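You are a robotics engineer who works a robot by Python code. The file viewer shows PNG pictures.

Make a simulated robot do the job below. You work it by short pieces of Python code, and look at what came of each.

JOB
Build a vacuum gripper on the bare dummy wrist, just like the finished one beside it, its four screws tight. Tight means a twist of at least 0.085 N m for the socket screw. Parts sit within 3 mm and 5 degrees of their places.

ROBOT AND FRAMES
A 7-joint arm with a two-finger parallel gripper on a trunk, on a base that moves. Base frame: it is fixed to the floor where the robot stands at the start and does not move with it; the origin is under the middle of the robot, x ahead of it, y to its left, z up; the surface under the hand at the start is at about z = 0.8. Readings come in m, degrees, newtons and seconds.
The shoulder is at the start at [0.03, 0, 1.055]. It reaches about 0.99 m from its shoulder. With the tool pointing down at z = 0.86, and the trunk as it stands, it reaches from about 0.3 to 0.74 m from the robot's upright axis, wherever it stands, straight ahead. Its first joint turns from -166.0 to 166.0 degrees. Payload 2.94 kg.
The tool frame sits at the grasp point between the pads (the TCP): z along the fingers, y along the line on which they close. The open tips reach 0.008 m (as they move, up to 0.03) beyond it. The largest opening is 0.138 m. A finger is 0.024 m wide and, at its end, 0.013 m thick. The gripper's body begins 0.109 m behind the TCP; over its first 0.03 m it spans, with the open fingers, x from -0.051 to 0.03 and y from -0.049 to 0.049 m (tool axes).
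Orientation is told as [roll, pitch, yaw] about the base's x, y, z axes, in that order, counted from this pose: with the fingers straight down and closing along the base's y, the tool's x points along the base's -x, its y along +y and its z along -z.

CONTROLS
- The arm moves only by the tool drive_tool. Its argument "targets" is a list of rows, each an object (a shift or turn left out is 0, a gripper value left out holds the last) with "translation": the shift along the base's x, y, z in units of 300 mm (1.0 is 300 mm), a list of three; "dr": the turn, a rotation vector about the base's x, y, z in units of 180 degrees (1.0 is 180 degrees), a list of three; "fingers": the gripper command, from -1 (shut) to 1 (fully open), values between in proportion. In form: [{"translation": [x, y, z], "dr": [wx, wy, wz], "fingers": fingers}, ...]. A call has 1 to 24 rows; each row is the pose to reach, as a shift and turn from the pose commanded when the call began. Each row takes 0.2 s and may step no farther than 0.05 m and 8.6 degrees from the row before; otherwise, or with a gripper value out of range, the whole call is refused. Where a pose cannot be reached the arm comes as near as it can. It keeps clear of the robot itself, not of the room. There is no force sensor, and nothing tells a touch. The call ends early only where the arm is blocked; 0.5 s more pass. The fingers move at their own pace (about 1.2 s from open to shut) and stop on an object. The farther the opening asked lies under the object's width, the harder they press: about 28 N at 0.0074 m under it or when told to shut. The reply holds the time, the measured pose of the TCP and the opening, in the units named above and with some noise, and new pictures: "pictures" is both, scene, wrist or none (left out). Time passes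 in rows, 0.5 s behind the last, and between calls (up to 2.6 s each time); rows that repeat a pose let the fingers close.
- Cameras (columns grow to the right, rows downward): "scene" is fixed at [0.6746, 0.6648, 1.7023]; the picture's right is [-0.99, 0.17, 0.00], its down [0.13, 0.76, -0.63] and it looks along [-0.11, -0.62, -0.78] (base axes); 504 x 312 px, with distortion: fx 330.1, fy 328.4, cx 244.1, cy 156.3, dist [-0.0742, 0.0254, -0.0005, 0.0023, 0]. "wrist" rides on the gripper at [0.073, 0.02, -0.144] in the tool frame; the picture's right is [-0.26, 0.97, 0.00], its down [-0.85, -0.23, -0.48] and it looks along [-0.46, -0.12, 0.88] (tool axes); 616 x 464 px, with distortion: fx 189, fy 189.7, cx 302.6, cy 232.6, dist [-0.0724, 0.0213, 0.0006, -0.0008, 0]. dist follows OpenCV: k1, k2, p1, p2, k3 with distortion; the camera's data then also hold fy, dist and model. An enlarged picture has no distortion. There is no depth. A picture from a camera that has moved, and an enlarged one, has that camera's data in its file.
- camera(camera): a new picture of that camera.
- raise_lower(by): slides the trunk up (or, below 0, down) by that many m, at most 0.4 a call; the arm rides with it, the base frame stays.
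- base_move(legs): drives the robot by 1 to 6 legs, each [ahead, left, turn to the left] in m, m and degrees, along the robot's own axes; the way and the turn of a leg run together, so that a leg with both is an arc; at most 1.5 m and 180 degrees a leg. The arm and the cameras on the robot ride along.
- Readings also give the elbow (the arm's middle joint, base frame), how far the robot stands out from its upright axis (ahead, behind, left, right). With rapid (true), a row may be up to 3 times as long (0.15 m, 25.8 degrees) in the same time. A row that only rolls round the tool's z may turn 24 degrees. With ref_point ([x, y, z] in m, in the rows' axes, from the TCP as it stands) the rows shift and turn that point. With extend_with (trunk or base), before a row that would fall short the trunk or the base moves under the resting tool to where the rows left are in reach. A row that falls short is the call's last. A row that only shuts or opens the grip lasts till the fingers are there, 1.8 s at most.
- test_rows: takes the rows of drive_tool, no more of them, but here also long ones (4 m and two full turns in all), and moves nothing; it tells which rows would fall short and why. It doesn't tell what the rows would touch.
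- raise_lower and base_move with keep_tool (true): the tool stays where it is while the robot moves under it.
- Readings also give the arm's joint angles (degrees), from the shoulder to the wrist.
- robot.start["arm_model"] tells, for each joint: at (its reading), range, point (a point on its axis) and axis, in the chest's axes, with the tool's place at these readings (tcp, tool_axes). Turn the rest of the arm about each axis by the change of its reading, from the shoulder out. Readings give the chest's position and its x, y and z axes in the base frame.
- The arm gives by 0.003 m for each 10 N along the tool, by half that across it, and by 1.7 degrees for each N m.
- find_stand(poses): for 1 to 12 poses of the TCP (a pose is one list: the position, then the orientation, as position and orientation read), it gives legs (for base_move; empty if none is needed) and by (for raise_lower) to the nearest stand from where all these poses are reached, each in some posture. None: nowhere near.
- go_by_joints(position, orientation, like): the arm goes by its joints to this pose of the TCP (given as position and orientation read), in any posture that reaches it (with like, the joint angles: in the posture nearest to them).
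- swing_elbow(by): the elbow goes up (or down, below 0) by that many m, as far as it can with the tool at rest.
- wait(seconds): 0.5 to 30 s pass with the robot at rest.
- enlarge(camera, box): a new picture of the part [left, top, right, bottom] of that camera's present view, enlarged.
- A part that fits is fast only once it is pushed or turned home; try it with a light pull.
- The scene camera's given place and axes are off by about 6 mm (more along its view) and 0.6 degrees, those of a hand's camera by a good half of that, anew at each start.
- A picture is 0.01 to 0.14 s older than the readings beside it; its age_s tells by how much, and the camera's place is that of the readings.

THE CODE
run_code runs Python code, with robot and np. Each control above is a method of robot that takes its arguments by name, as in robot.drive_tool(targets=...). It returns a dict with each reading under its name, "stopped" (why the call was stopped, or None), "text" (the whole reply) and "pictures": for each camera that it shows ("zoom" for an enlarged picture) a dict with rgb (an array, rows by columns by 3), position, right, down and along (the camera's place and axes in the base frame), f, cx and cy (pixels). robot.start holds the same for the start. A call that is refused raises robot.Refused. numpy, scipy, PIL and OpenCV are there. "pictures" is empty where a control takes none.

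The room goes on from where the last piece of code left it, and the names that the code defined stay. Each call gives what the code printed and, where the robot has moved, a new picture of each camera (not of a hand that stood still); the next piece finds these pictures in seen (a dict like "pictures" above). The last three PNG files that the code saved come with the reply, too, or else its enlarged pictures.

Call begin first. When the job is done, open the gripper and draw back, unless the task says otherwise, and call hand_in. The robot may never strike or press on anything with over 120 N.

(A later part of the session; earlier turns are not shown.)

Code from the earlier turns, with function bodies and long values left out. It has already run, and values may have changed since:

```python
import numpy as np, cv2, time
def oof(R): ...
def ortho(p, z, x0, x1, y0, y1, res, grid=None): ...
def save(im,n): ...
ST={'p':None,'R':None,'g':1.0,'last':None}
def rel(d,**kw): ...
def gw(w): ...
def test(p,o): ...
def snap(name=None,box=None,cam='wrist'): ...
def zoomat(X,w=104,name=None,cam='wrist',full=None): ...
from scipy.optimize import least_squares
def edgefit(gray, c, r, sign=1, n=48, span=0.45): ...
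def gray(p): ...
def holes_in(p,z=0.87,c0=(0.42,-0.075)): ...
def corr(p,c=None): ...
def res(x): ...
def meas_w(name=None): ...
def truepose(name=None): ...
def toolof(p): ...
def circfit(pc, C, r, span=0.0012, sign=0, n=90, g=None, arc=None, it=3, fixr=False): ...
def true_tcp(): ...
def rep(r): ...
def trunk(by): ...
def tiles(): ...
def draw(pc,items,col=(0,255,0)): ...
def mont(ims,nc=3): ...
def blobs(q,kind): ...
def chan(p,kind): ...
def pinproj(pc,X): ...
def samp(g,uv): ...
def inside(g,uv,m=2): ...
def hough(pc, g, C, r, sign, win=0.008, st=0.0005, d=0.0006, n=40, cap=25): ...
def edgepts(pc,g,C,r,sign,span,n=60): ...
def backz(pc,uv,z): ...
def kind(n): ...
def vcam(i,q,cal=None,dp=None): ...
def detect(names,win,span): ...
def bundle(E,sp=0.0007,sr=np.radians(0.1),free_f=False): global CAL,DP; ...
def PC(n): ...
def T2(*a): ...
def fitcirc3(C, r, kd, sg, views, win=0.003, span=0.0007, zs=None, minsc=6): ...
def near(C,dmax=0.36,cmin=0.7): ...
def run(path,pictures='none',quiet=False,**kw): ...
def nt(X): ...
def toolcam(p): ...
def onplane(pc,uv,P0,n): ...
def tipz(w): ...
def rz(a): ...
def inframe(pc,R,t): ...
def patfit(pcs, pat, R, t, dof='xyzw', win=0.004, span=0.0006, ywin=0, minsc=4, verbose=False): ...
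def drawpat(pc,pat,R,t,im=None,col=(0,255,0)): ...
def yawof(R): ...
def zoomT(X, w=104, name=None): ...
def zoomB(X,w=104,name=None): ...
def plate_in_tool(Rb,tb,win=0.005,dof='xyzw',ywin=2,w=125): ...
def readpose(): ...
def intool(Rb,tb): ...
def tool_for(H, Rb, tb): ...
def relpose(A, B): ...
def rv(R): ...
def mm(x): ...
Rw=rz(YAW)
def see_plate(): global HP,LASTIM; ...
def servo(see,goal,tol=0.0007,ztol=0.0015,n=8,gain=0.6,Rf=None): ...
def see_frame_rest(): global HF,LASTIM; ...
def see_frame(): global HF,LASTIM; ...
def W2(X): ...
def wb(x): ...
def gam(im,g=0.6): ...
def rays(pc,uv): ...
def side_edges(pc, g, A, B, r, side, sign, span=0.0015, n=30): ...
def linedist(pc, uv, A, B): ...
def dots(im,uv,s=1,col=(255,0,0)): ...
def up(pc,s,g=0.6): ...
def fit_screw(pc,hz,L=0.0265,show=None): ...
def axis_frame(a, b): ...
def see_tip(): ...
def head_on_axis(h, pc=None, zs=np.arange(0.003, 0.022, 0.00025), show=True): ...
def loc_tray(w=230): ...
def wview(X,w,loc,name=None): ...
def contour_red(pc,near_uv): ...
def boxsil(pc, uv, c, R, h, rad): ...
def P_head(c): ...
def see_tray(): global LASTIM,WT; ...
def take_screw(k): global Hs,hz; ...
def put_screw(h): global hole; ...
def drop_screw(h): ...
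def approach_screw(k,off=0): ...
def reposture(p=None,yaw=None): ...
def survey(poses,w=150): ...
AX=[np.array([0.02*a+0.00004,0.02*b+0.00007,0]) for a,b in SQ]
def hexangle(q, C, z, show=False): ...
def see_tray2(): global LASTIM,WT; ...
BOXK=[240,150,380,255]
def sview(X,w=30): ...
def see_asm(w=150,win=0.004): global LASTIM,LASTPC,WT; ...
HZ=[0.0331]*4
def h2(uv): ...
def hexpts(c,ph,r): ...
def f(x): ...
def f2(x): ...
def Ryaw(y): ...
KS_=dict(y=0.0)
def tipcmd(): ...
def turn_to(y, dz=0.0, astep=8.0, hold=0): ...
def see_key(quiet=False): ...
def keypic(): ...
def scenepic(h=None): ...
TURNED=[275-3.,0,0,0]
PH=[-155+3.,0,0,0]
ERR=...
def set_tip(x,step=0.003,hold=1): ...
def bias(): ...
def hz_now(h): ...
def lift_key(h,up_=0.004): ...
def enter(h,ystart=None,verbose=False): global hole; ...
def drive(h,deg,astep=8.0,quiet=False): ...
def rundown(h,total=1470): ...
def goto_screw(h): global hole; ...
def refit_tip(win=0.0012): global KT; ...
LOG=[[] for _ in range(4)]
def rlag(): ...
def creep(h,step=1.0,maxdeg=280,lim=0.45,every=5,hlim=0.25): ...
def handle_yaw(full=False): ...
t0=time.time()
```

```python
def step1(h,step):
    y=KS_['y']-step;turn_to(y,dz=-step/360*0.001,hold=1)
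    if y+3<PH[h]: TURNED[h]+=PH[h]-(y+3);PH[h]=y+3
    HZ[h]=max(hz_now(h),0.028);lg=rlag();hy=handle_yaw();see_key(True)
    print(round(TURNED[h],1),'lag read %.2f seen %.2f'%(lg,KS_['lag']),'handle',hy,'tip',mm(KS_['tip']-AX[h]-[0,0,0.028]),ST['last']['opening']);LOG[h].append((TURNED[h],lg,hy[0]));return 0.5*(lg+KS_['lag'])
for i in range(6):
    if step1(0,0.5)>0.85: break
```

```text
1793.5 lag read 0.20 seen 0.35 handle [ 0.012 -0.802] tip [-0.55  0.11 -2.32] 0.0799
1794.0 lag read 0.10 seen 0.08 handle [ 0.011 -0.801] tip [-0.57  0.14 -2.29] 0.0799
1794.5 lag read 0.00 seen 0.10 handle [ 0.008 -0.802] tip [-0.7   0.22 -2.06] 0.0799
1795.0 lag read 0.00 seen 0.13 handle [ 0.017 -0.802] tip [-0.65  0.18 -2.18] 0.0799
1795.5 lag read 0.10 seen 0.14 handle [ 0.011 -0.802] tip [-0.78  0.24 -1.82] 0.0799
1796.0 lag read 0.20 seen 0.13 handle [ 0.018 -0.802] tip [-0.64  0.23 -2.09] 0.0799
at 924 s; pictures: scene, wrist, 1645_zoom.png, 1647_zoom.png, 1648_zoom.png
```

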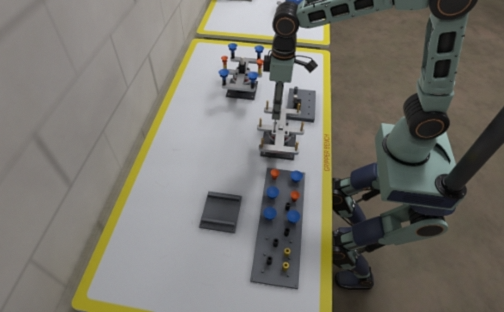

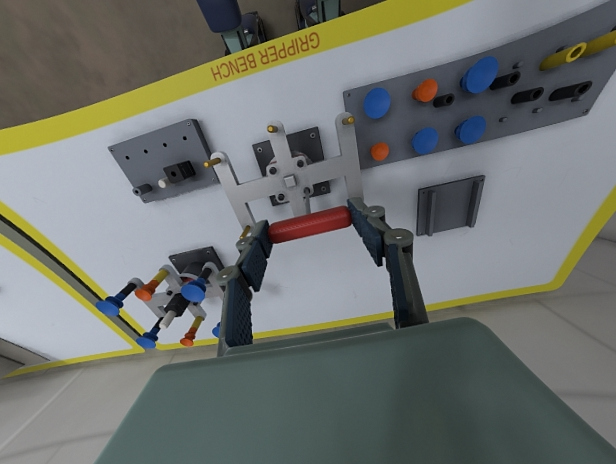

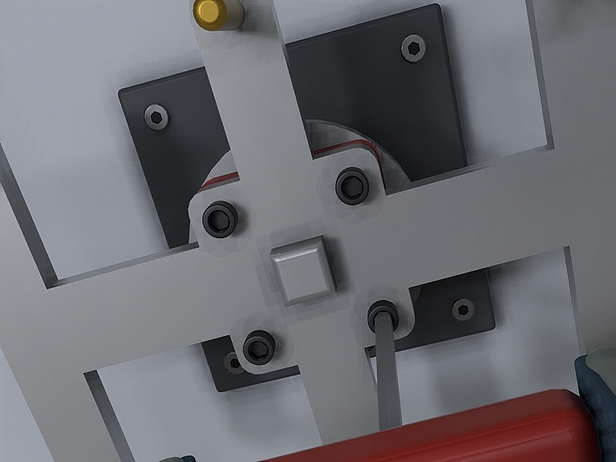

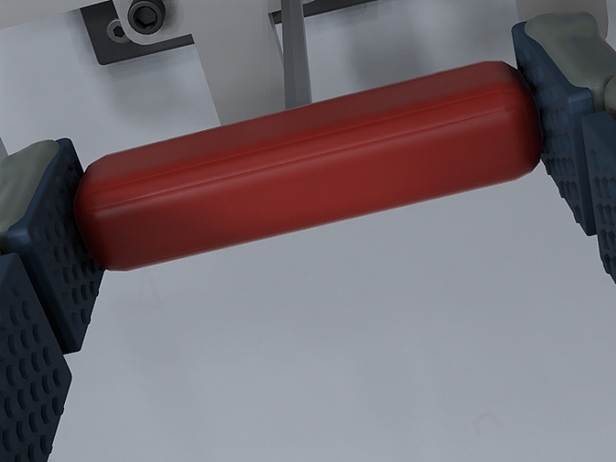

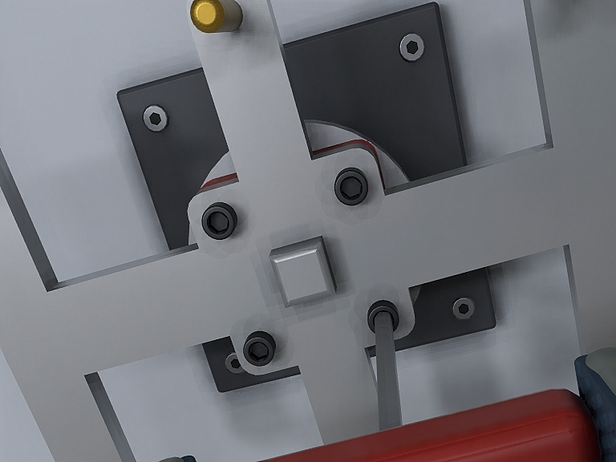

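```python
def creep(h,step=1.0,maxdeg=280,lim=0.42,every=8,hlim=0.25):
    h0=handle_yaw()[0];n=0;line=[];L=[0,0]
    while n*step<maxdeg and KS_['y']>-160:
        y=KS_['y']-step;turn_to(y,dz=-step/360*0.001,hold=0);n+=1
        if y+3<PH[h]: TURNED[h]+=PH[h]-(y+3);PH[h]=y+3
        HZ[h]=max(hz_now(h),0.028);lg=rlag();hy=None;L.append(lg);stop=lg>0.65 or np.mean(L[-3:])>lim
        if n%every==0 or stop: hy=handle_yaw()[0]
        LOG[h].append((TURNED[h],lg,hy));line.append('%.1f'%lg)
        if hy is not None: print(round(TURNED[h],1),' '.join(line),'handle',hy);line=[]
        if stop or (hy is not None and abs(hy-h0)>hlim): return True
    return False
t0=time.time();print(creep(0,maxdeg=140),time.time()-t0);see_key();save(mont([keypic(),scenepic()],2),'a')
```

```text
1804.0 0.4 0.0 0.1 0.1 0.2 0.1 0.2 0.3 handle 0.007
1812.0 0.5 0.0 0.3 0.2 0.4 0.6 0.1 0.1 handle 0.005
1820.0 0.2 0.1 0.2 0.4 0.5 0.0 0.1 0.7 handle 0.008
True 47.03185772895813
tip [-0.88  0.55 -2.36] cmd [ 1.01 -0.84 -3.39] yaw -23.0 lag 0.76 (281, 311, 0.042)
at 935 s; pictures: scene, wrist, a.png
```

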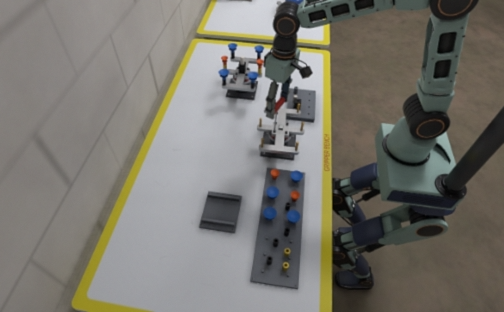

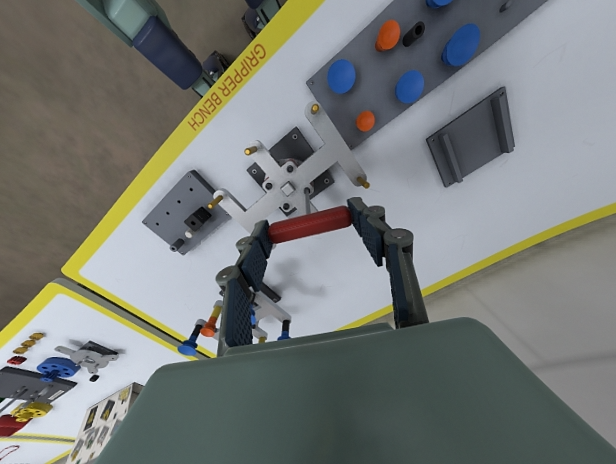

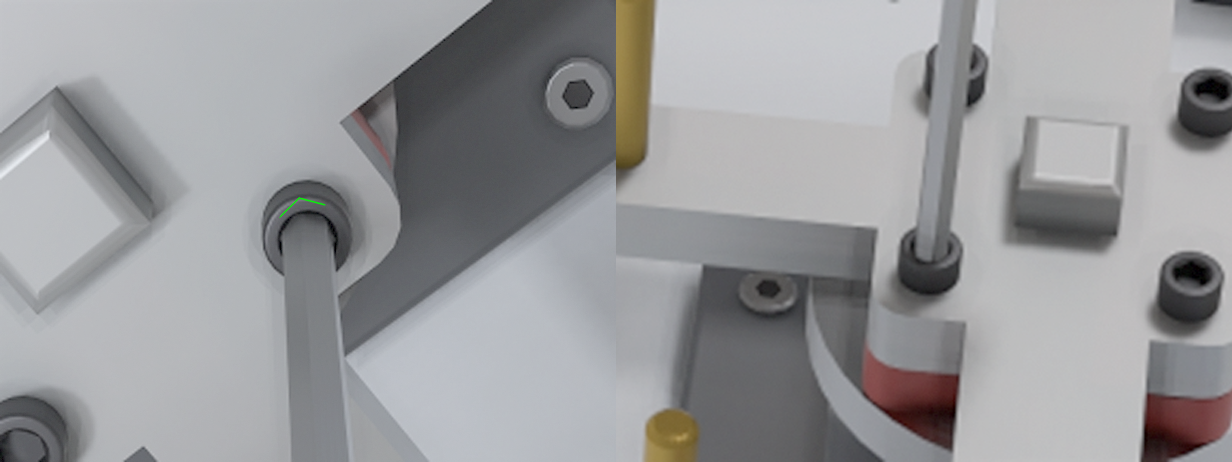

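```python
L=[]
for i in range(14):
    L.append(step1(0,1.0))
    if L[-1]>1.2 or (len(L)>=3 and min(L[-3:])>0.5): break
```

```text
1821.0 lag read 0.00 seen 0.05 handle [ 0.013 -0.795] tip [-0.85  0.51 -2.38] 0.0799
1822.0 lag read 0.30 seen 0.22 handle [ 0.013 -0.792] tip [-0.8   0.65 -2.2 ] 0.0799
1823.0 lag read 0.20 seen 0.15 handle [ 0.039 -0.769] tip [-1.11  0.83 -2.2 ] 0.0799
1824.0 lag read 0.30 seen 0.21 handle [ 0.041 -0.77 ] tip [-1.    0.88 -2.23] 0.0799
1825.0 lag read 0.20 seen 0.18 handle [ 0.042 -0.77 ] tip [-1.28  1.04 -1.99] 0.0799
1826.0 lag read 0.30 seen 0.31 handle [ 0.03  -0.756] tip [-1.11  0.91 -2.28] 0.0799
1827.0 lag read 0.60 seen 0.39 handle [ 0.046 -0.767] tip [-0.97  0.81 -2.55] 0.0799
1828.0 lag read 0.10 seen 0.13 handle [ 0.057 -0.765] tip [-1.15  0.86 -2.5 ] 0.0799
1829.0 lag read 0.30 seen 0.23 handle [ 0.026 -0.751] tip [-1.16  1.07 -2.25] 0.0799
1830.0 lag read 0.10 seen 0.21 handle [ 0.027 -0.754] tip [-1.1   0.97 -2.48] 0.0799
1831.0 lag read 0.50 seen 0.40 handle [ 0.027 -0.754] tip [-1.13  1.08 -2.31] 0.0799
1832.0 lag read 0.10 seen 0.14 handle [ 0.03  -0.755] tip [-1.06  1.01 -2.41] 0.0799
1833.0 lag read 0.40 seen 0.22 handle [ 0.028 -0.755] tip [-1.06  1.18 -2.32] 0.0799
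1834.0 lag read 0.50 seen 0.44 handle [ 0.056 -0.766] tip [-1.16  1.26 -2.07] 0.0799
at 942 s; pictures: scene, wrist, 1720_zoom.png, 1722_zoom.png, 1723_zoom.png
```

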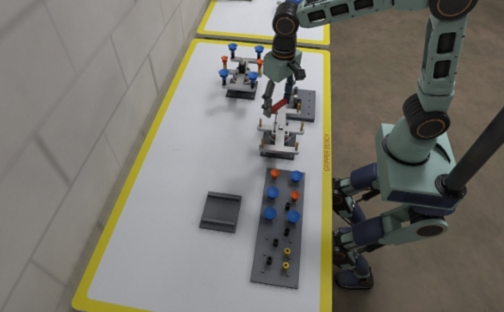

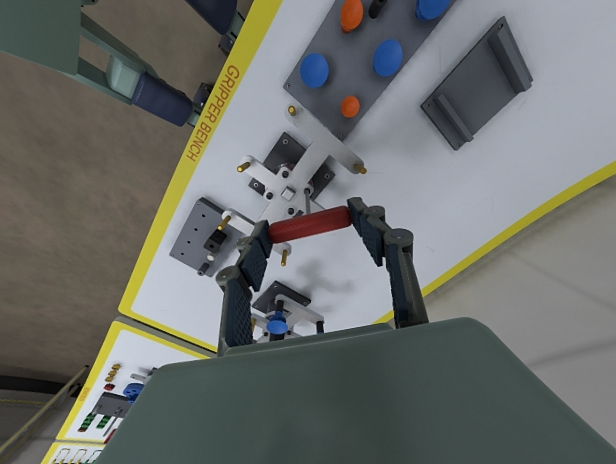

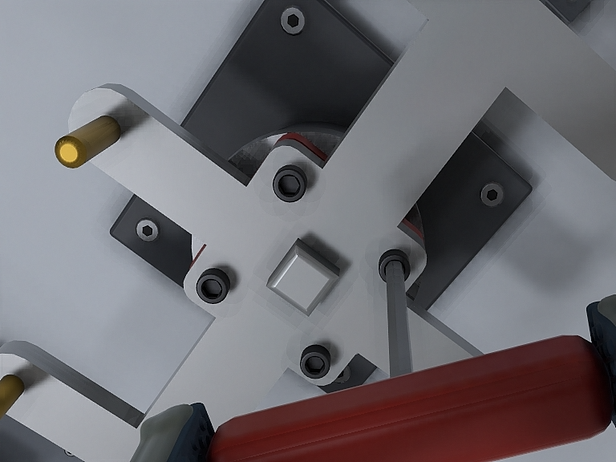

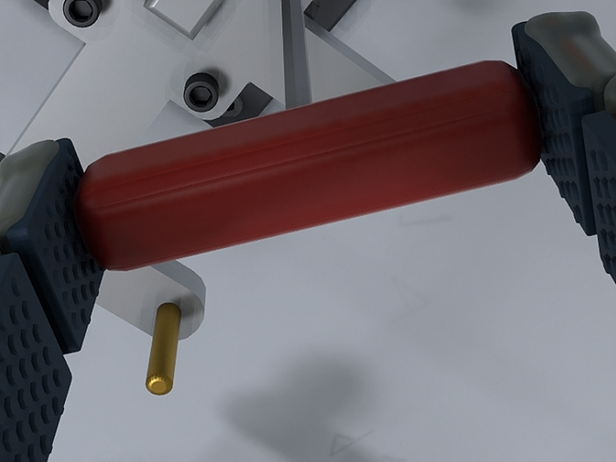

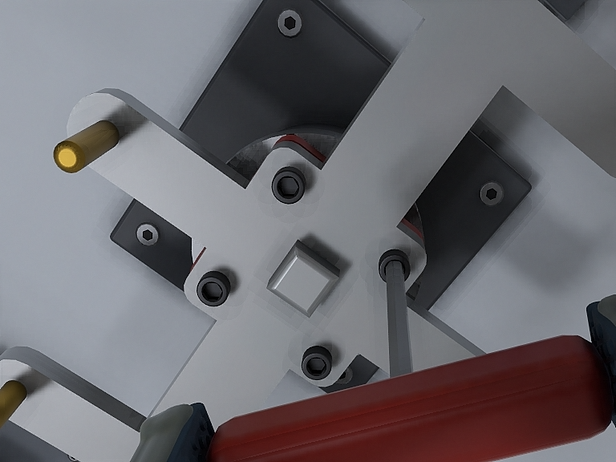

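```python
KT=np.array([0.0004,0.0004,0.1296])
def step1(h,step,quiet=False):
    y=KS_['y']-step;e=KS_['tip']-AX[h]
    if np.hypot(e[0],e[1])>0.0007: rel(Rw@np.r_[-0.35*e[:2],0])
    turn_to(y,dz=0,hold=1)
    if y+3<PH[h]: TURNED[h]+=PH[h]-(y+3);PH[h]=y+3
    HZ[h]=max(hz_now(h),0.028);lg=rlag();hy=handle_yaw();see_key(True)
    if not quiet: print(round(TURNED[h],1),'lag read %.2f seen %.2f'%(lg,KS_['lag']),'handle',hy,'tip',mm(KS_['tip']-AX[h]-[0,0,0.028]),ST['last']['opening'],'j7',ST['last']['joint angles'][6])
    LOG[h].append((TURNED[h],0.5*(lg+KS_['lag']),hy[0]));return 0.5*(lg+KS_['lag'])
see_key();L=[]
for i in range(20):
    L.append(step1(0,1.5))
    if L[-1]>1.0 or (len(L)>=3 and min(L[-3:])>0.45): break
```

```text
tip [-0.47  0.76 -2.06] cmd [ 1.69 -1.34 -3.39] yaw -37.0 lag 0.44 (272, 310, 0.043)
1835.5 lag read 0.10 seen 0.14 handle [ 0.061 -0.767] tip [-0.39  0.69 -2.23] 0.0799 j7 34.7
1837.0 lag read 0.10 seen 0.17 handle [ 0.062 -0.769] tip [-0.43  0.7  -2.24] 0.0799 j7 36.2
1838.5 lag read 0.30 seen 0.24 handle [ 0.065 -0.768] tip [-0.31  0.73 -2.27] 0.0799 j7 37.5
1840.0 lag read 0.30 seen 0.37 handle [ 0.057 -0.769] tip [-0.37  0.72 -2.24] 0.0799 j7 38.7
1841.5 lag read 0.50 seen 0.46 handle [ 0.062 -0.771] tip [-0.26  0.69 -2.37] 0.0799 j7 39.8
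1843.0 lag read 0.50 seen 0.51 handle [ 0.061 -0.773] tip [-0.28  0.7  -2.27] 0.0799 j7 41.3
1844.5 lag read 0.40 seen 0.34 handle [ 0.067 -0.772] tip [-0.29  0.77 -2.15] 0.0799 j7 42.8
1846.0 lag read 0.30 seen 0.23 handle [ 0.067 -0.774] tip [-0.13  0.65 -2.37] 0.0799 j7 43.9
1847.5 lag read 0.20 seen 0.25 handle [ 0.06  -0.772] tip [-0.22  0.81 -2.1 ] 0.0799 j7 45.4
1849.0 lag read 0.10 seen 0.21 handle [ 0.069 -0.774] tip [-0.18  0.76 -2.18] 0.0799 j7 46.9
1850.5 lag read 0.30 seen 0.38 handle [ 0.058 -0.773] tip [-0.07  0.61 -2.45] 0.0799 j7 47.9
1852.0 lag read 0.30 seen 0.31 handle [ 0.05  -0.775] tip [-0.14  0.82 -2.16] 0.0799 j7 49.3
1853.5 lag read 0.40 seen 0.31 handle [ 0.044 -0.78 ] tip [-0.04  0.82 -2.11] 0.0799 j7 50.8
1855.0 lag read 0.40 seen 0.41 handle [ 0.023 -0.787] tip [-0.1   0.67 -2.2 ] 0.0799 j7 52.2
1856.5 lag read 0.10 seen 0.14 handle [ 0.022 -0.79 ] tip [-0.    0.52 -2.41] 0.0799 j7 54.2
1858.0 lag read 0.40 seen 0.35 handle [ 0.013 -0.792] tip [ 0.02  0.82 -1.97] 0.0799 j7 55.0
1859.5 lag read 0.30 seen 0.26 handle [ 0.013 -0.792] tip [ 0.13  0.62 -2.19] 0.0799 j7 56.8
1861.0 lag read 0.30 seen 0.35 handle [ 0.015 -0.789] tip [ 0.02  0.56 -2.18] 0.0799 j7 57.9
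1862.5 lag read 0.60 seen 0.61 handle [ 0.014 -0.79 ] tip [ 0.33  0.43 -2.47] 0.0799 j7 59.2
1864.0 lag read 0.60 seen 0.47 handle [ 0.014 -0.789] tip [ 0.14  0.62 -2.15] 0.0799 j7 60.9
at 958 s; pictures: scene, wrist, 1795_zoom.png, 1797_zoom.png, 1798_zoom.png
```

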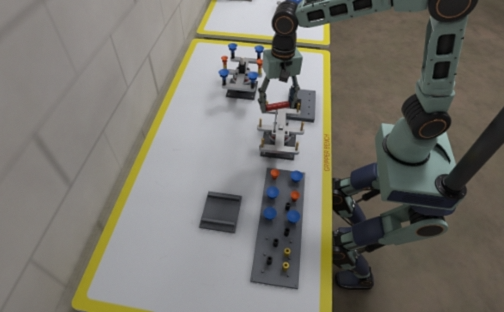

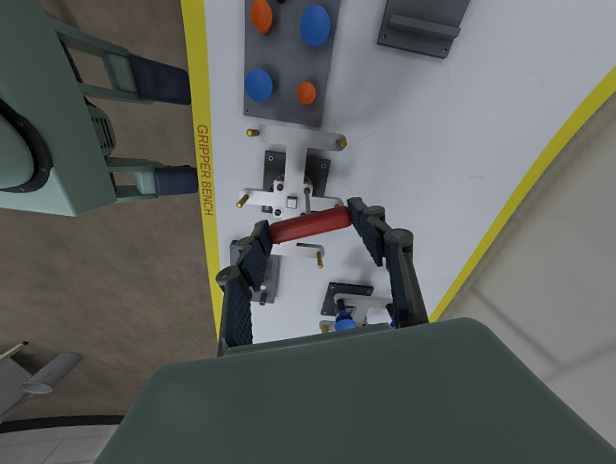

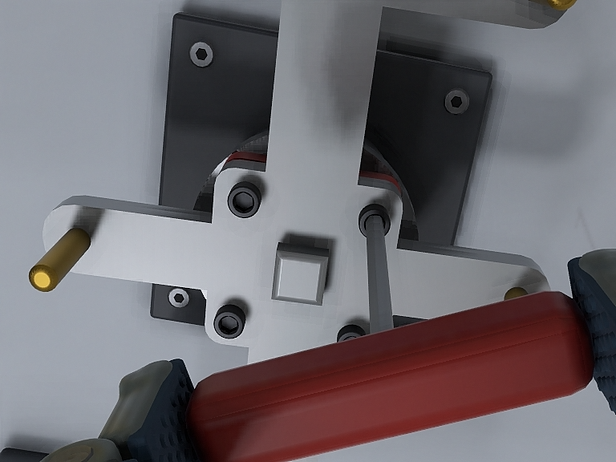

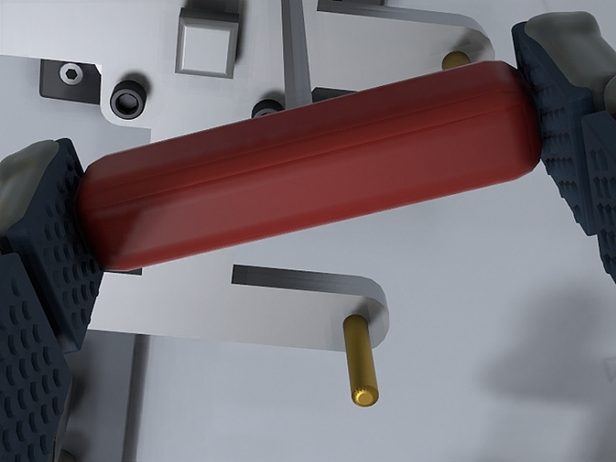

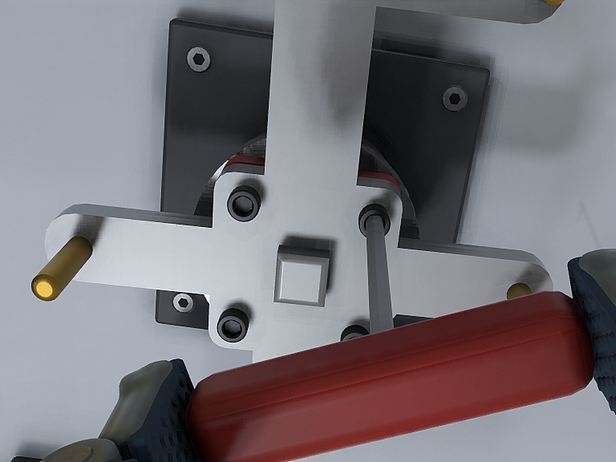

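```python
YS=KS_['y'];print('phase',PH[0],YS)
turn_to(YS+3);T=tipcmd();set_tip([T[0],T[1],0.036]);see_key();a=keypic()
turn_to(25);BL=[]
while KS_['y']>-110:
    turn_to(KS_['y']-1.5,hold=0);BL.append((KS_['y'],rlag()))
BL=np.array(BL)
for i in range(0,len(BL),15): print(BL[i,0],np.round(BL[i:i+15,1],1),round(BL[i:i+15,1].mean(),2))
save(a,'a')
```

```text
phase -64.0 -67.0
OFF [-0.0002  0.004  -0.0094]
tip [ 0.37  0.03 -1.09] cmd [ 2.86 -4.77  8.  ] yaw -64.0 lag 0.04 (227, 282, 0.061)
23.5 [ 0.1  0.   0.   0.   0.  -0.2  0.1  0.1  0.  -0.1  0.2  0.   0.  -0.1  0.1] 0.01
1.0 [-0.1  0.2  0.1  0.1  0.  -0.1 -0.1 -0.1  0.1  0.  -0.2 -0.1  0.   0.   0. ] -0.01
-21.5 [ 0.   0.1 -0.1  0.   0.   0.1  0.   0.1 -0.1  0.1  0.  -0.1  0.  -0.1  0.1] 0.01
-44.0 [ 0.   0.   0.1 -0.1  0.   0.   0.  -0.2 -0.1  0.2 -0.1 -0.2 -0.1  0.1 -0.1] -0.03
-66.5 [ 0.  -0.1  0.1  0.  -0.  -0.  -0.   0.1 -0.   0.1 -0.  -0.1 -0.   0.1 -0. ] 0.01
-89.0 [-0.  -0.  -0.1  0.1 -0.2 -0.  -0.2  0.1 -0.  -0.  -0.1 -0.1  0.1 -0.  -0. ] -0.03
at 1006 s; pictures: scene, wrist, a.png
```

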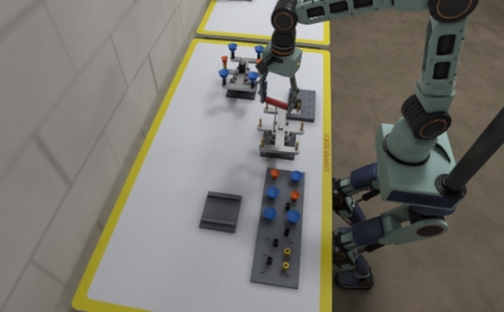

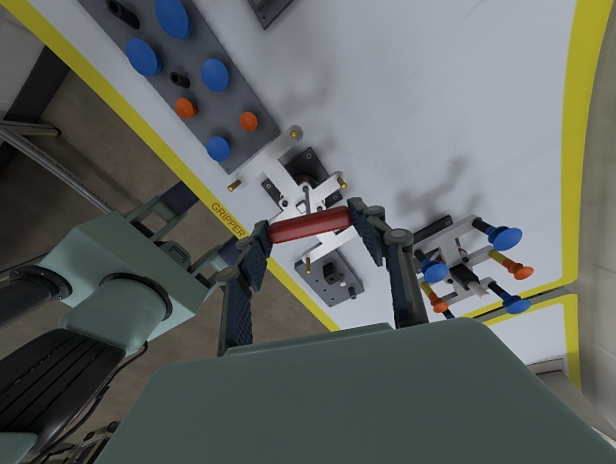

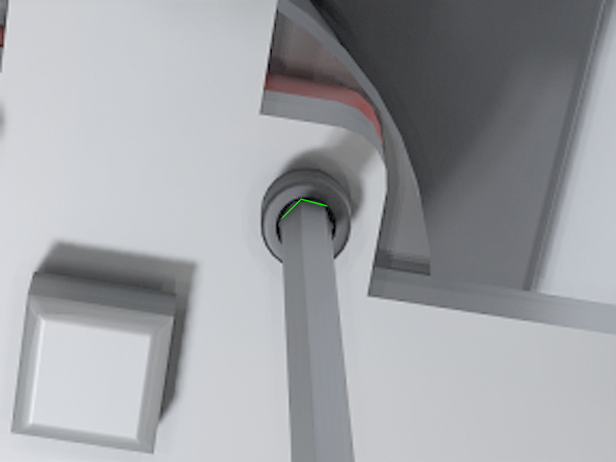

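```python
see_key();print(ST['last']['text']);print(handle_yaw(True))
save(mont([keypic(),scenepic(),LASTIM,gam(snap(None,BOXK)['rgb'],0.8)],2),'a')
```

```text
tip [ 2.11 -0.52  8.75] cmd [ 2.86 -4.77  8.  ] yaw -110.0 lag 0.07 (174, 219, 0.06)
clock: 1005.7
position: [0.4462, -0.0699, 1.0362]
orientation: [-0.1, 0.0, -128.9]
opening: 0.0799
joint angles: [-14.0, 9.7, -18.1, 102.3, 3.3, 68.7, 104.5]
elbow: [0.1367, 0.0668, 1.4034]
joints allow a turn about the tool's z of: [70.0, -280.0]
trunk travel left (down, up): [-0.274, 0.18]
robot x, y, heading: [0.0141, 0.0951, -19.1]
stands out: [0.524, 0.283, 0.283, 0.283]
chest position: [0.0176, 0.0969, 1.054]
chest axes: [[0.9435, -0.3312, 0.0], [0.3312, 0.9435, -0.0001], [0.0, 0.0001, 1.0]]
[[  0.0655  10.7235   0.9833]
 [  0.0507 -12.3737   0.9167]]
[ 0.06  -0.825]
at 1006 s; pictures: a.png
```

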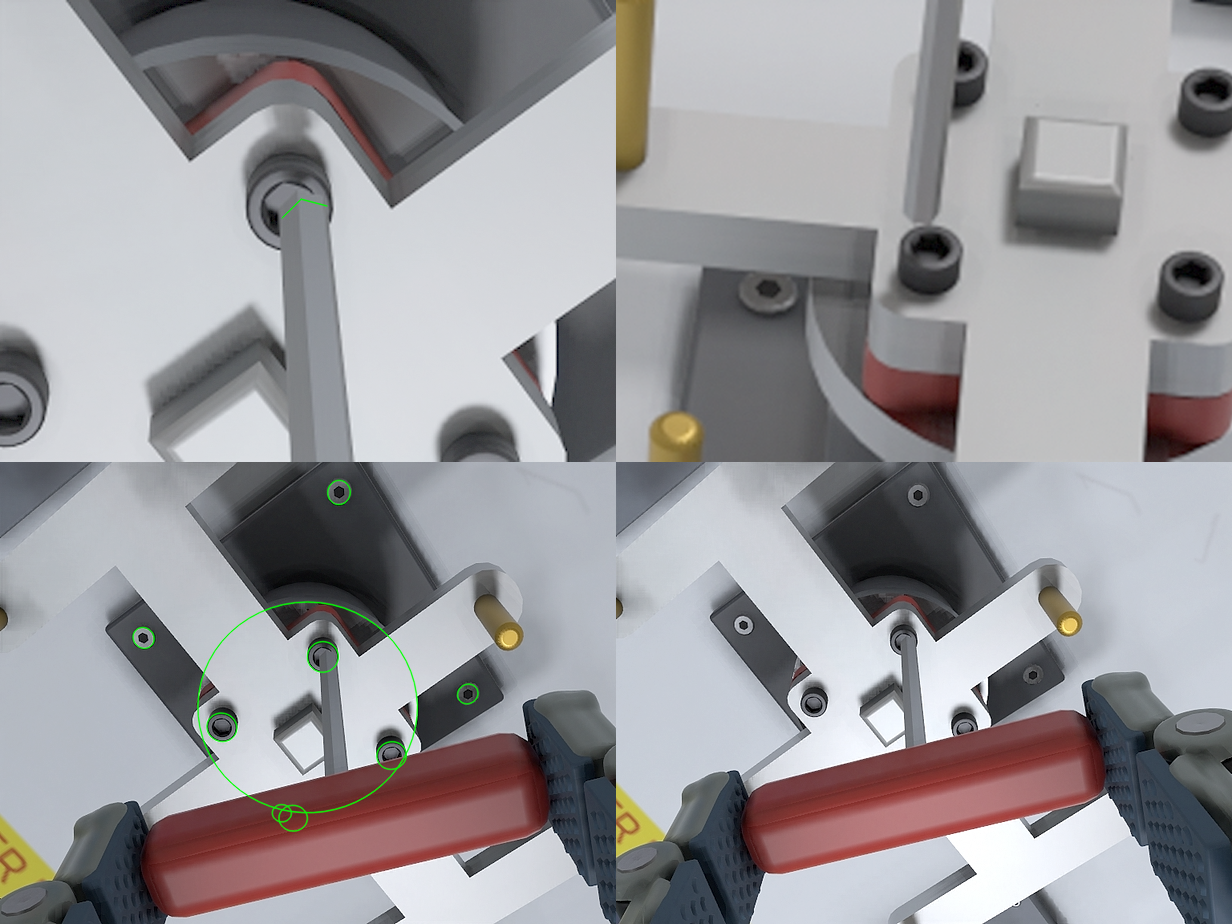

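```python
def resync(n=1):
    # take the mean of reading and picture as the commanded place
    ST['p']=np.array(ST['last']['position'],float)
resync();ERR[:]=[np.zeros(3)]
T=tipcmd();set_tip([T[0],T[1],0.075],step=0.01);turn_to(0)
def sockets():
    set_tip([0.0775,-0.0146,0.075],step=0.02)
    R,t,info=see_asm(125);print(info);ims=[]
    pc=inframe(toolcam(zoomT(R@[0,0,0.028]+t,60)),R,t)
    for h in range(4):
        q=inframe(pc,np.eye(3),AX[h]);im=gam(ortho(q,HZ[h]-0.0007,-0.006,0.006,-0.006,0.006,0.00003),0.55).copy()
        for k in range(6):
            a=np.radians(PH[h]+60*k);c=np.array([200-np.sin(a)*115,200-np.cos(a)*115]);d=np.array([200-np.sin(a)*150,200-np.cos(a)*150])
            cv2.line(im,tuple(c.astype(int).tolist()),tuple(d.astype(int).tolist()),(0,255,0),1,cv2.LINE_AA)
        ims.append(im[:400,:400])
    return np.hstack(ims)
save(sockets(),'a');print(PH,HZ);save(LASTIM,'b')
```

```text
(341, 400, 0.041)
[np.float64(-64.0), np.float64(-150.0), np.float64(-150.0), np.float64(-150.0)] [0.028, np.float64(0.029016666666666663), np.float64(0.029016666666666663), np.float64(0.029016666666666663)]
at 1011 s; pictures: scene, wrist, a.png, b.png
```

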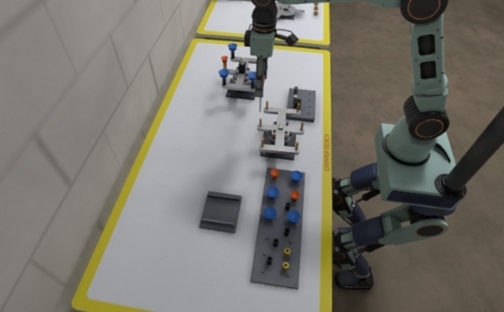

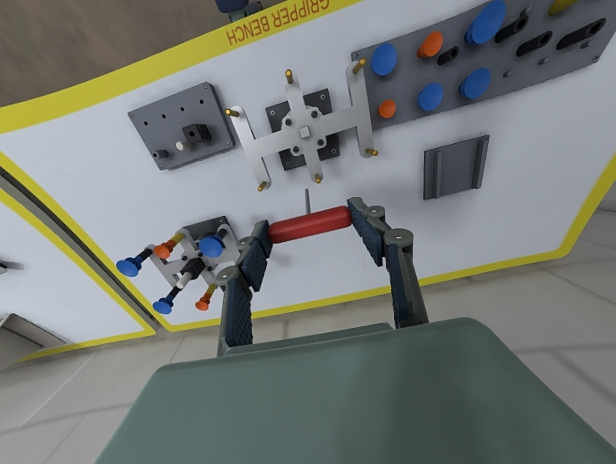

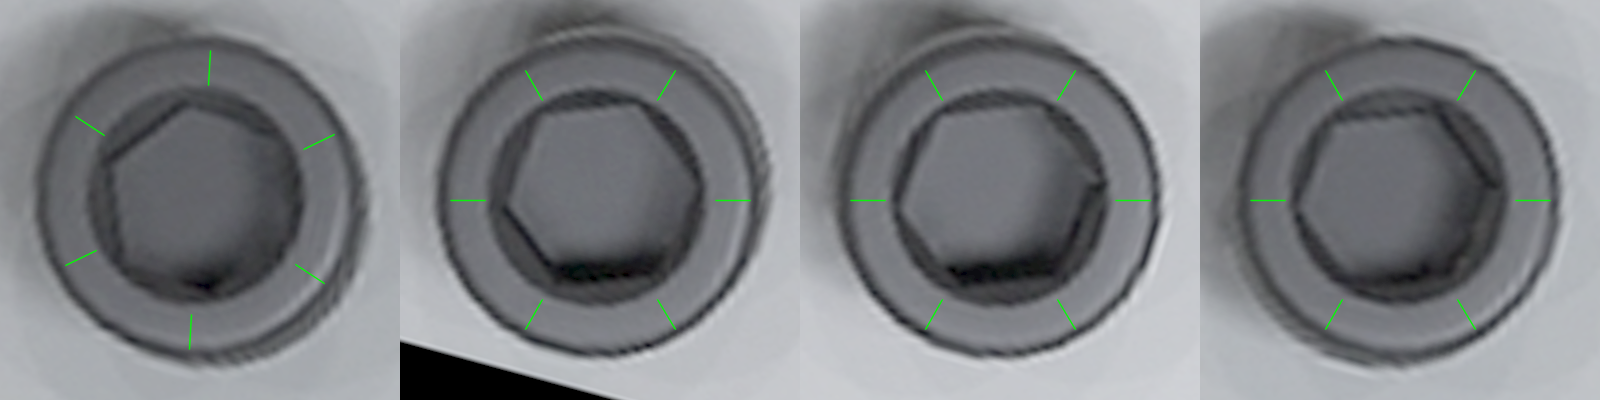

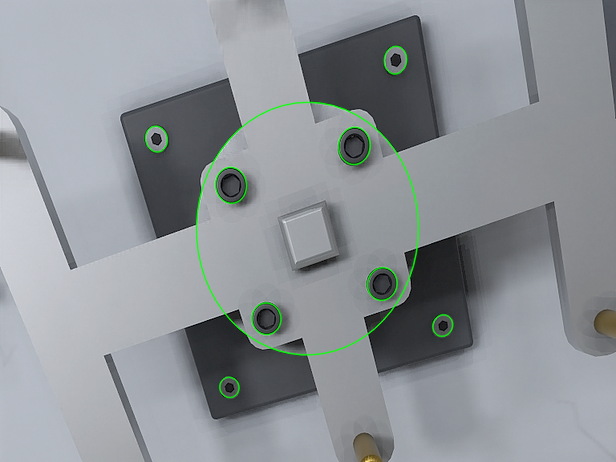

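```python
refit_tip()
BK=8.5
PH=[6.0,-144.5,-144.5,-144.5]
def free_key(h,back=BK):
    turn_to(KS_['y']+back,hold=1)
    for i in range(3):
        rel([0,0,0.0065 if i==0 else 0.002],step=0.002,hold=1);_,tip=see_key(True)
        if tip[2]-HZ[h]>0.0012: return True
    raise RuntimeError('key hangs')
ERR[:]=[np.zeros(3)]
T=tipcmd();set_tip(AX[0]+[0,0,0.075],step=0.02);set_tip(AX[0]+[0,0,0.04],step=0.01);hole=0
_,tip=see_key();ERR[:]=[tipcmd()-tip]
TURNED[0]=1836
enter(0,ystart=66.0)
def lagm():
    see_key(True);return 0.5*(rlag()+KS_['lag'])
def probe(seq):
    out=[]
    for d in seq:
        turn_to(KS_['y']-d,hold=1);l=lagm();out.append(l)
        print('yaw %.1f rel %.1f lag %.2f'%(KS_['y'],PH[hole]-KS_['y'],l),'tip',mm(KS_['tip']-AX[hole]-[0,0,0.028]),'dev',mm(Rw.T@(np.array(ST['last']['position'])-ST['p'])))
        if l>1.3: break
    return out
o=probe([2]*14)
```

```text
tip in hand [  0.4   0.4 129.6] -> [  1.55   0.25 129.6 ] 54.50574
tip [-1.48 -0.73  9.42] cmd [-0.  0. 12.] yaw 0 lag -0.1 (262, 311, 0.04)
 enter 0 yaw 66.0 tries 3 tip [-0.13 -0.25 -2.18]
yaw 64.0 rel 2.0 lag 0.31 tip [-0.06 -0.12 -2.22] dev [-0.65 -1.38 -1.2 ]
yaw 62.0 rel 4.0 lag 0.11 tip [-0.11  0.05 -2.27] dev [-0.67 -1.44 -1.2 ]
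yaw 60.0 rel 6.0 lag 0.10 tip [-0.12 -0.02 -2.18] dev [-0.8  -1.44 -1.2 ]
yaw 58.0 rel 8.0 lag 0.14 tip [-0.03  0.08 -2.28] dev [-0.88 -1.31 -1.2 ]
yaw 56.0 rel 10.0 lag 0.12 tip [-0.09  0.01 -2.15] dev [-0.89 -1.37 -1.1 ]
yaw 54.0 rel 12.0 lag 0.38 tip [-0.24 -0.13 -1.58] dev [-0.99 -1.46 -1.1 ]
yaw 52.0 rel 14.0 lag 0.47 tip [-0.03  0.01 -2.28] dev [-1.18 -1.58 -1.1 ]
yaw 50.0 rel 16.0 lag 0.48 tip [-0.08  0.04 -2.1 ] dev [-1.28 -1.66 -1.1 ]
yaw 48.0 rel 18.0 lag 0.65 tip [-0.12 -0.02 -2.01] dev [-1.73 -1.66 -0.2 ]
yaw 46.0 rel 20.0 lag 0.42 tip [ 0.03 -0.04 -2.31] dev [-1.44 -1.61 -0.2 ]
yaw 44.0 rel 22.0 lag 0.62 tip [-0.05  0.   -2.22] dev [-1.67 -1.32 -0.2 ]
yaw 42.0 rel 24.0 lag 0.38 tip [-0.12 -0.03 -2.07] dev [-1.92 -1.56 -0.2 ]
yaw 40.0 rel 26.0 lag 0.58 tip [-0.08  0.   -2.25] dev [-1.28 -1.6  -0.3 ]
yaw 38.0 rel 28.0 lag 0.80 tip [-0.08  0.01 -2.19] dev [-1.5  -1.62 -0.3 ]
at 1026 s; pictures: scene, wrist, 1944_zoom.png, 1946_zoom.png, 1948_zoom.png
```

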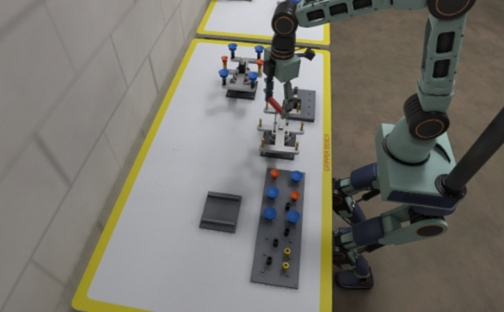

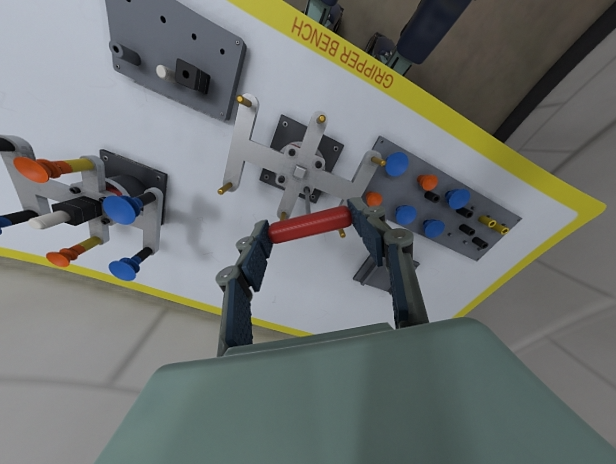

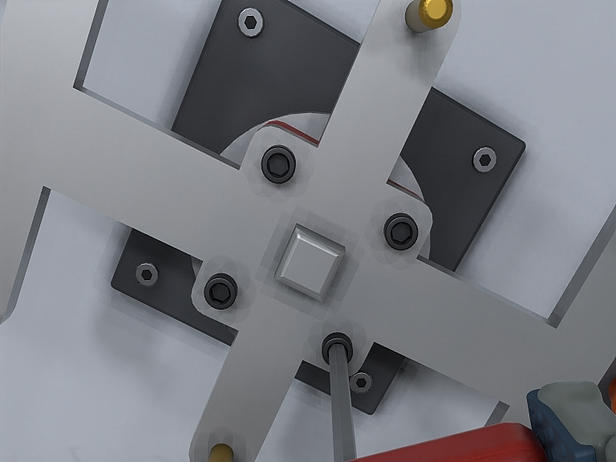

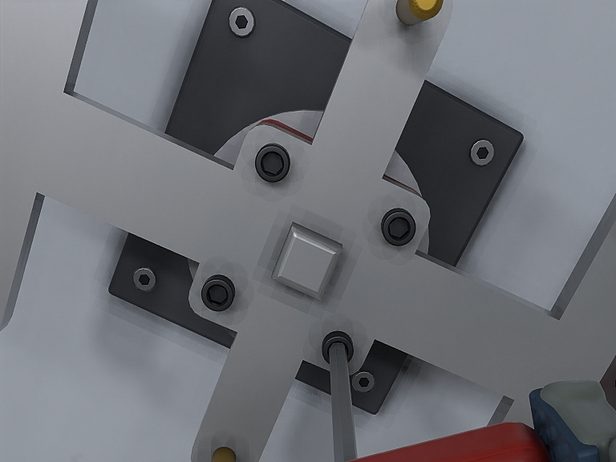

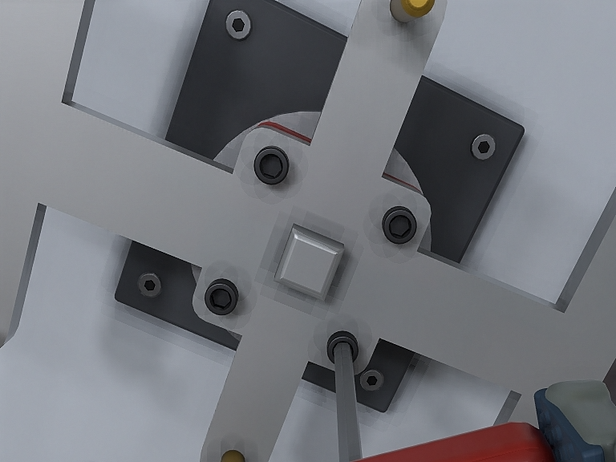

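```python
o=probe([-2,-2,-2,-2,-2])
PH[0]=KS_['y']
for i in range(3):
    rel([0,0,0.004 if i==0 else 0.0025],step=0.002,hold=1);_,tip=see_key()
    if tip[2]-HZ[0]>0.0012: break
else: raise RuntimeError('hangs')
T=tipcmd();set_tip([T[0],T[1],0.075],step=0.01);turn_to(0);save(sockets(),'a');print(PH)
```

```text
yaw 40.0 rel 26.0 lag 0.03 tip [-0.12  0.05 -2.17] dev [-1.28 -1.6  -0.5 ]
yaw 42.0 rel 24.0 lag -0.09 tip [ 0.1   0.04 -2.37] dev [-1.44 -1.71 -0.4 ]
yaw 44.0 rel 22.0 lag -0.04 tip [-0.02  0.02 -2.22] dev [-0.78 -1.44  0.4 ]
yaw 46.0 rel 20.0 lag -0.14 tip [-0.09 -0.   -2.07] dev [-0.88 -1.1   0.4 ]
yaw 48.0 rel 18.0 lag -0.11 tip [-0.14 -0.05 -2.02] dev [-0.81 -1.24  0.4 ]
tip [-0.1 -0.2  1.3] cmd [0.61 1.04 2.  ] yaw 48.0 lag -0.08 (290, 343, 0.058)
(324, 394, 0.061)
[48.0, -144.5, -144.5, -144.5]
at 1035 s; pictures: scene, wrist, a.png
```

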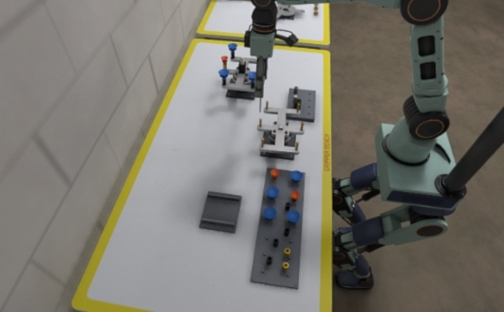

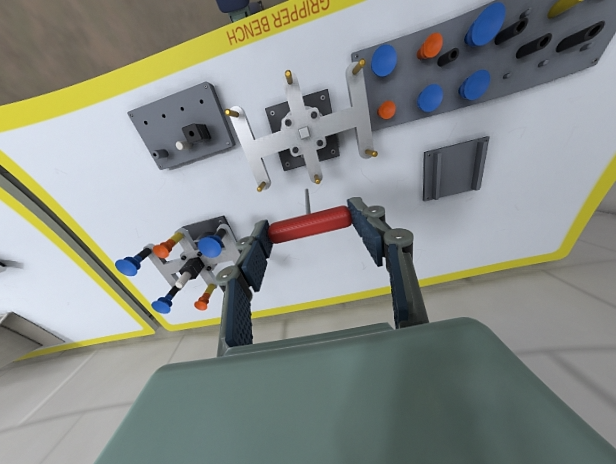

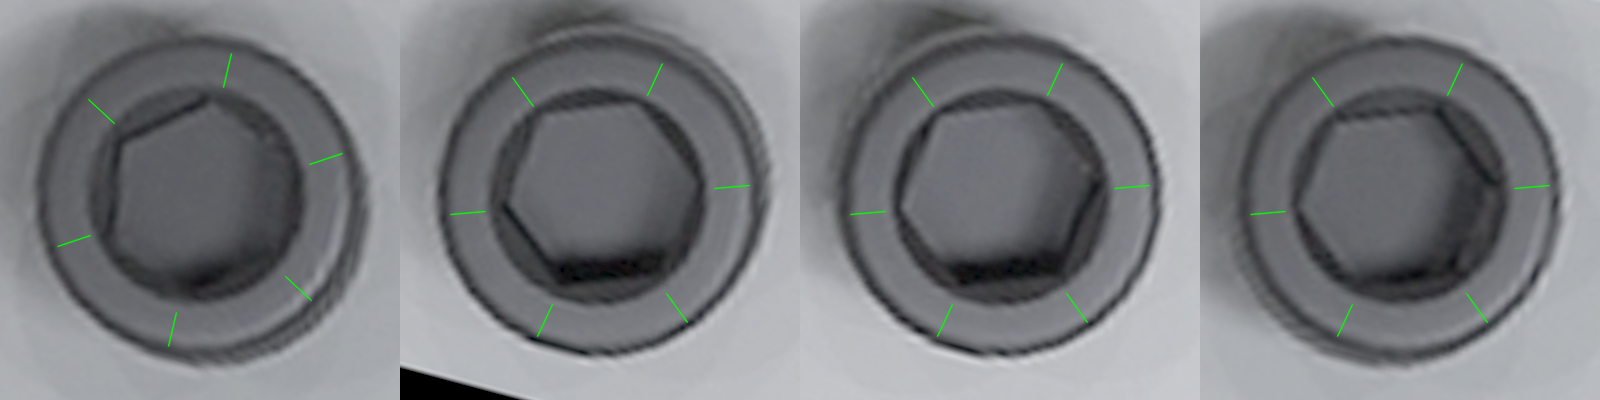

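```python
PH[0]=52.0;TURNED[:]=[1868.,1464.5,1464.5,1464.5]
def advance(h,deg,play=BK,astep=8.0,hold=1):
    y=KS_['y']-deg;z0=max(hz_now(h),0.028)
    if y+play<PH[h]: TURNED[h]+=PH[h]-(y+play);PH[h]=y+play
    HZ[h]=max(hz_now(h),0.028);turn_to(y,dz=HZ[h]-z0,astep=astep,hold=hold)
def pull_out(h,back):
    turn_to(KS_['y']+back,astep=4,hold=1)
    for i in range(3):
        rel([0,0,0.0055 if i==0 else 0.002],step=0.002,hold=1);_,tip=see_key(True)
        if tip[2]-HZ[h]>0.0012: rel([0,0,0.002]);return
    raise RuntimeError('key hangs')
def hz_now(h): return max(0.028,0.0331-TURNED[h]/360*0.001)
def approach(h):
    global hole
    T=tipcmd();zz=max(T[2],0.046);set_tip([T[0],T[1],zz],step=0.008,hold=0);set_tip(AX[h]+bias()*[1,1,0]+[0,0,zz],step=0.02,hold=0)
    set_tip(AX[h]+bias()*[1,1,0]+[0,0,0.042],step=0.012);hole=h
def tighten(h):
    approach(h);refit_tip()
    enter(h);advance(h,1700-TURNED[h]+BK);see_key();pull_out(h,BK)
    enter(h);advance(h,1725-TURNED[h]+BK)
    L=[]
    while TURNED[h]<1868:
        advance(h,4,play=BK if TURNED[h]<1790 else min(14,BK+(TURNED[h]-1790)*0.08),hold=0);L.append((TURNED[h],rlag()))
        if np.mean([l[1] for l in L[-3:]])>0.8: break
    print(' '.join('%d:%.1f'%l for l in L));see_key()
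    free=np.mean([l[1] for l in L if l[0]<1770]);load=np.mean([l[1] for l in L[-6:]])
    print('screw',h,'free %.2f loaded %.2f  -> %.2f N m'%(free,load,(load-free)/1.7),'turned',TURNED[h])
    pull_out(h,10)
tighten(2);save(mont([keypic(),scenepic()],2),'a')
```

```text
tip in hand [  1.55   0.25 129.6 ] -> [  1.65   0.25 129.6 ] 132.21007
 enter 2 yaw 95.5 tries 3 tip [ 0.09 -0.19 -2.45]
tip [-0.07  0.01 -2.37] cmd [ 0.39  0.67 -2.35] yaw -148.5 lag -0.4 (292, 368, 0.08)
 enter 2 yaw 100.0 tries 1 tip [-0.07 -0.21 -2.28]
1729:-0.1 1733:0.1 1737:-0.2 1741:0.2 1745:-0.0 1749:-0.2 1753:0.2 1757:0.3 1761:0.2 1765:0.2 1769:0.2 1773:-0.1 1777:0.0 1781:0.2 1785:0.2 1789:0.0 1793:0.2 1796:0.3 1800:0.0 1804:0.3 1807:0.1 1811:0.3 1815:0.2 1818:0.0 1822:0.2 1826:0.2 1830:0.0 1833:0.0 1837:0.4 1841:-0.1 1844:0.0 1848:0.1 1852:0.2 1856:0.3 1859:-0.1 1863:0.2 1867:0.4 1871:0.3
tip [ 0.11 -0.02 -2.45] cmd [ 0.43  0.72 -2.33] yaw -85.5 lag 0.45 (270, 323, 0.062)
screw 2 free 0.08 loaded 0.22  -> 0.08 N m turned 1871.5000000000002
at 1087 s; pictures: scene, wrist, a.png
```

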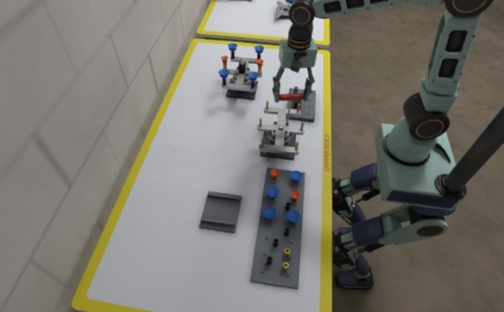

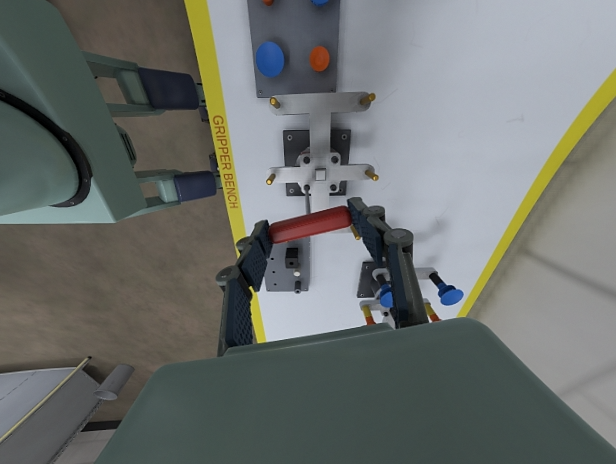

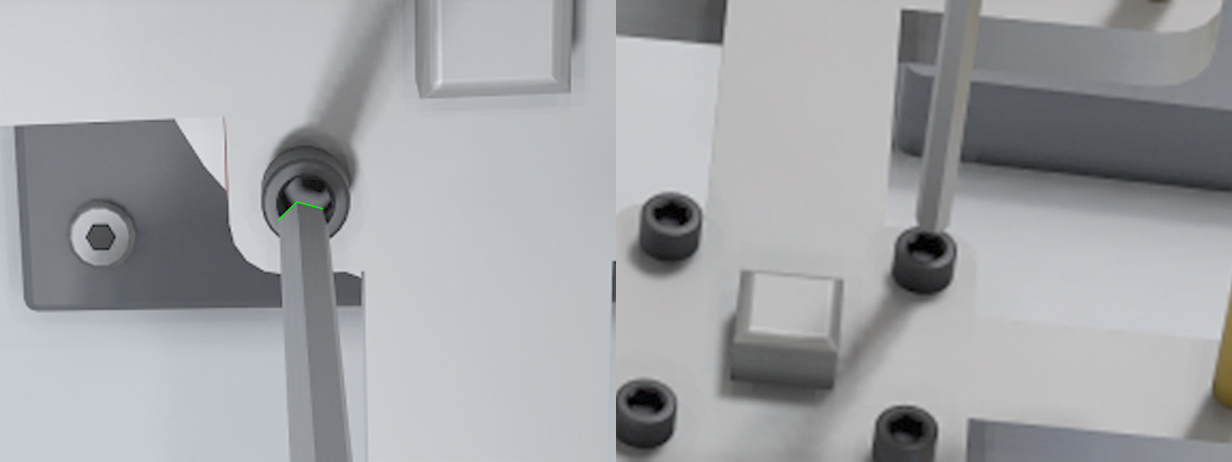

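```python
def torque_probe(h,target=0.40,maxdeg=70,nmin=20,ystart=None):
    y0=PH[h]+60*np.floor((110-PH[h])/60) if ystart is None else ystart
    enter(h,ystart=y0);L=[]
    for i in range(maxdeg):
        advance(h,1.0,play=14,hold=0);L.append(rlag())
        if i+1>=nmin and (np.mean(L[-6:])-np.mean(L[:8])>target): break
        if np.mean(L[-2:])>1.2: break
    print(' '.join('%.1f'%l for l in L));B=[]
    for i in range(10):
        turn_to(KS_['y']+1.0,hold=0);B.append(rlag())
    print('back',' '.join('%.1f'%l for l in B))
    free=np.mean(L[:8]);load=np.mean(L[-8:])
    print('screw',h,'unloaded %.2f (back %.2f) loaded %.2f -> %.2f N m'%(free,np.mean(B[2:]),load,(load-free)/1.7),'turned',TURNED[h])
    pull_out(h,1);return (load-free)/1.7
torque_probe(2,maxdeg=45)
```

```text
enter 2 yaw 108.5 tries 1 tip [-0.17 -0.01 -2.05]
0.1 0.1 0.1 0.1 0.2 0.1 -0.1 0.1 0.1 0.3 0.5 0.4 0.3 0.4 0.4 0.3 -0.1 -0.0 0.3 0.3 -0.0 0.3 0.3 -0.1 0.4 0.2 0.2 0.1 0.5 0.2 0.2 0.4 0.2 -0.0 0.3 0.1 0.7 0.3 0.1 0.4 0.2 0.3 0.2 0.1 0.4
back -0.3 -0.7 -0.3 -0.5 -0.4 -0.4 -0.4 -0.4 -0.6 -0.4
screw 2 unloaded 0.09 (back -0.43) loaded 0.25 -> 0.10 N m turned 1902.5000000000002
OFF [-0.0015  0.0004 -0.0088]
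Traceback (most recent call last):
  File "code106", line 16, in <module>
    torque_probe(2,maxdeg=45)
    ~~~~~~~~~~~~^^^^^^^^^^^^^
  File "code106", line 15, in torque_probe
    pull_out(h,1);return (load-free)/1.7
    ~~~~~~~~^^^^^
  File "code105", line 12, in pull_out
    raise RuntimeError('key hangs')
RuntimeError: key hangs
at 1124 s; pictures: scene, wrist, 2107_zoom.png, 2109_zoom.png, 2111_zoom.png
```

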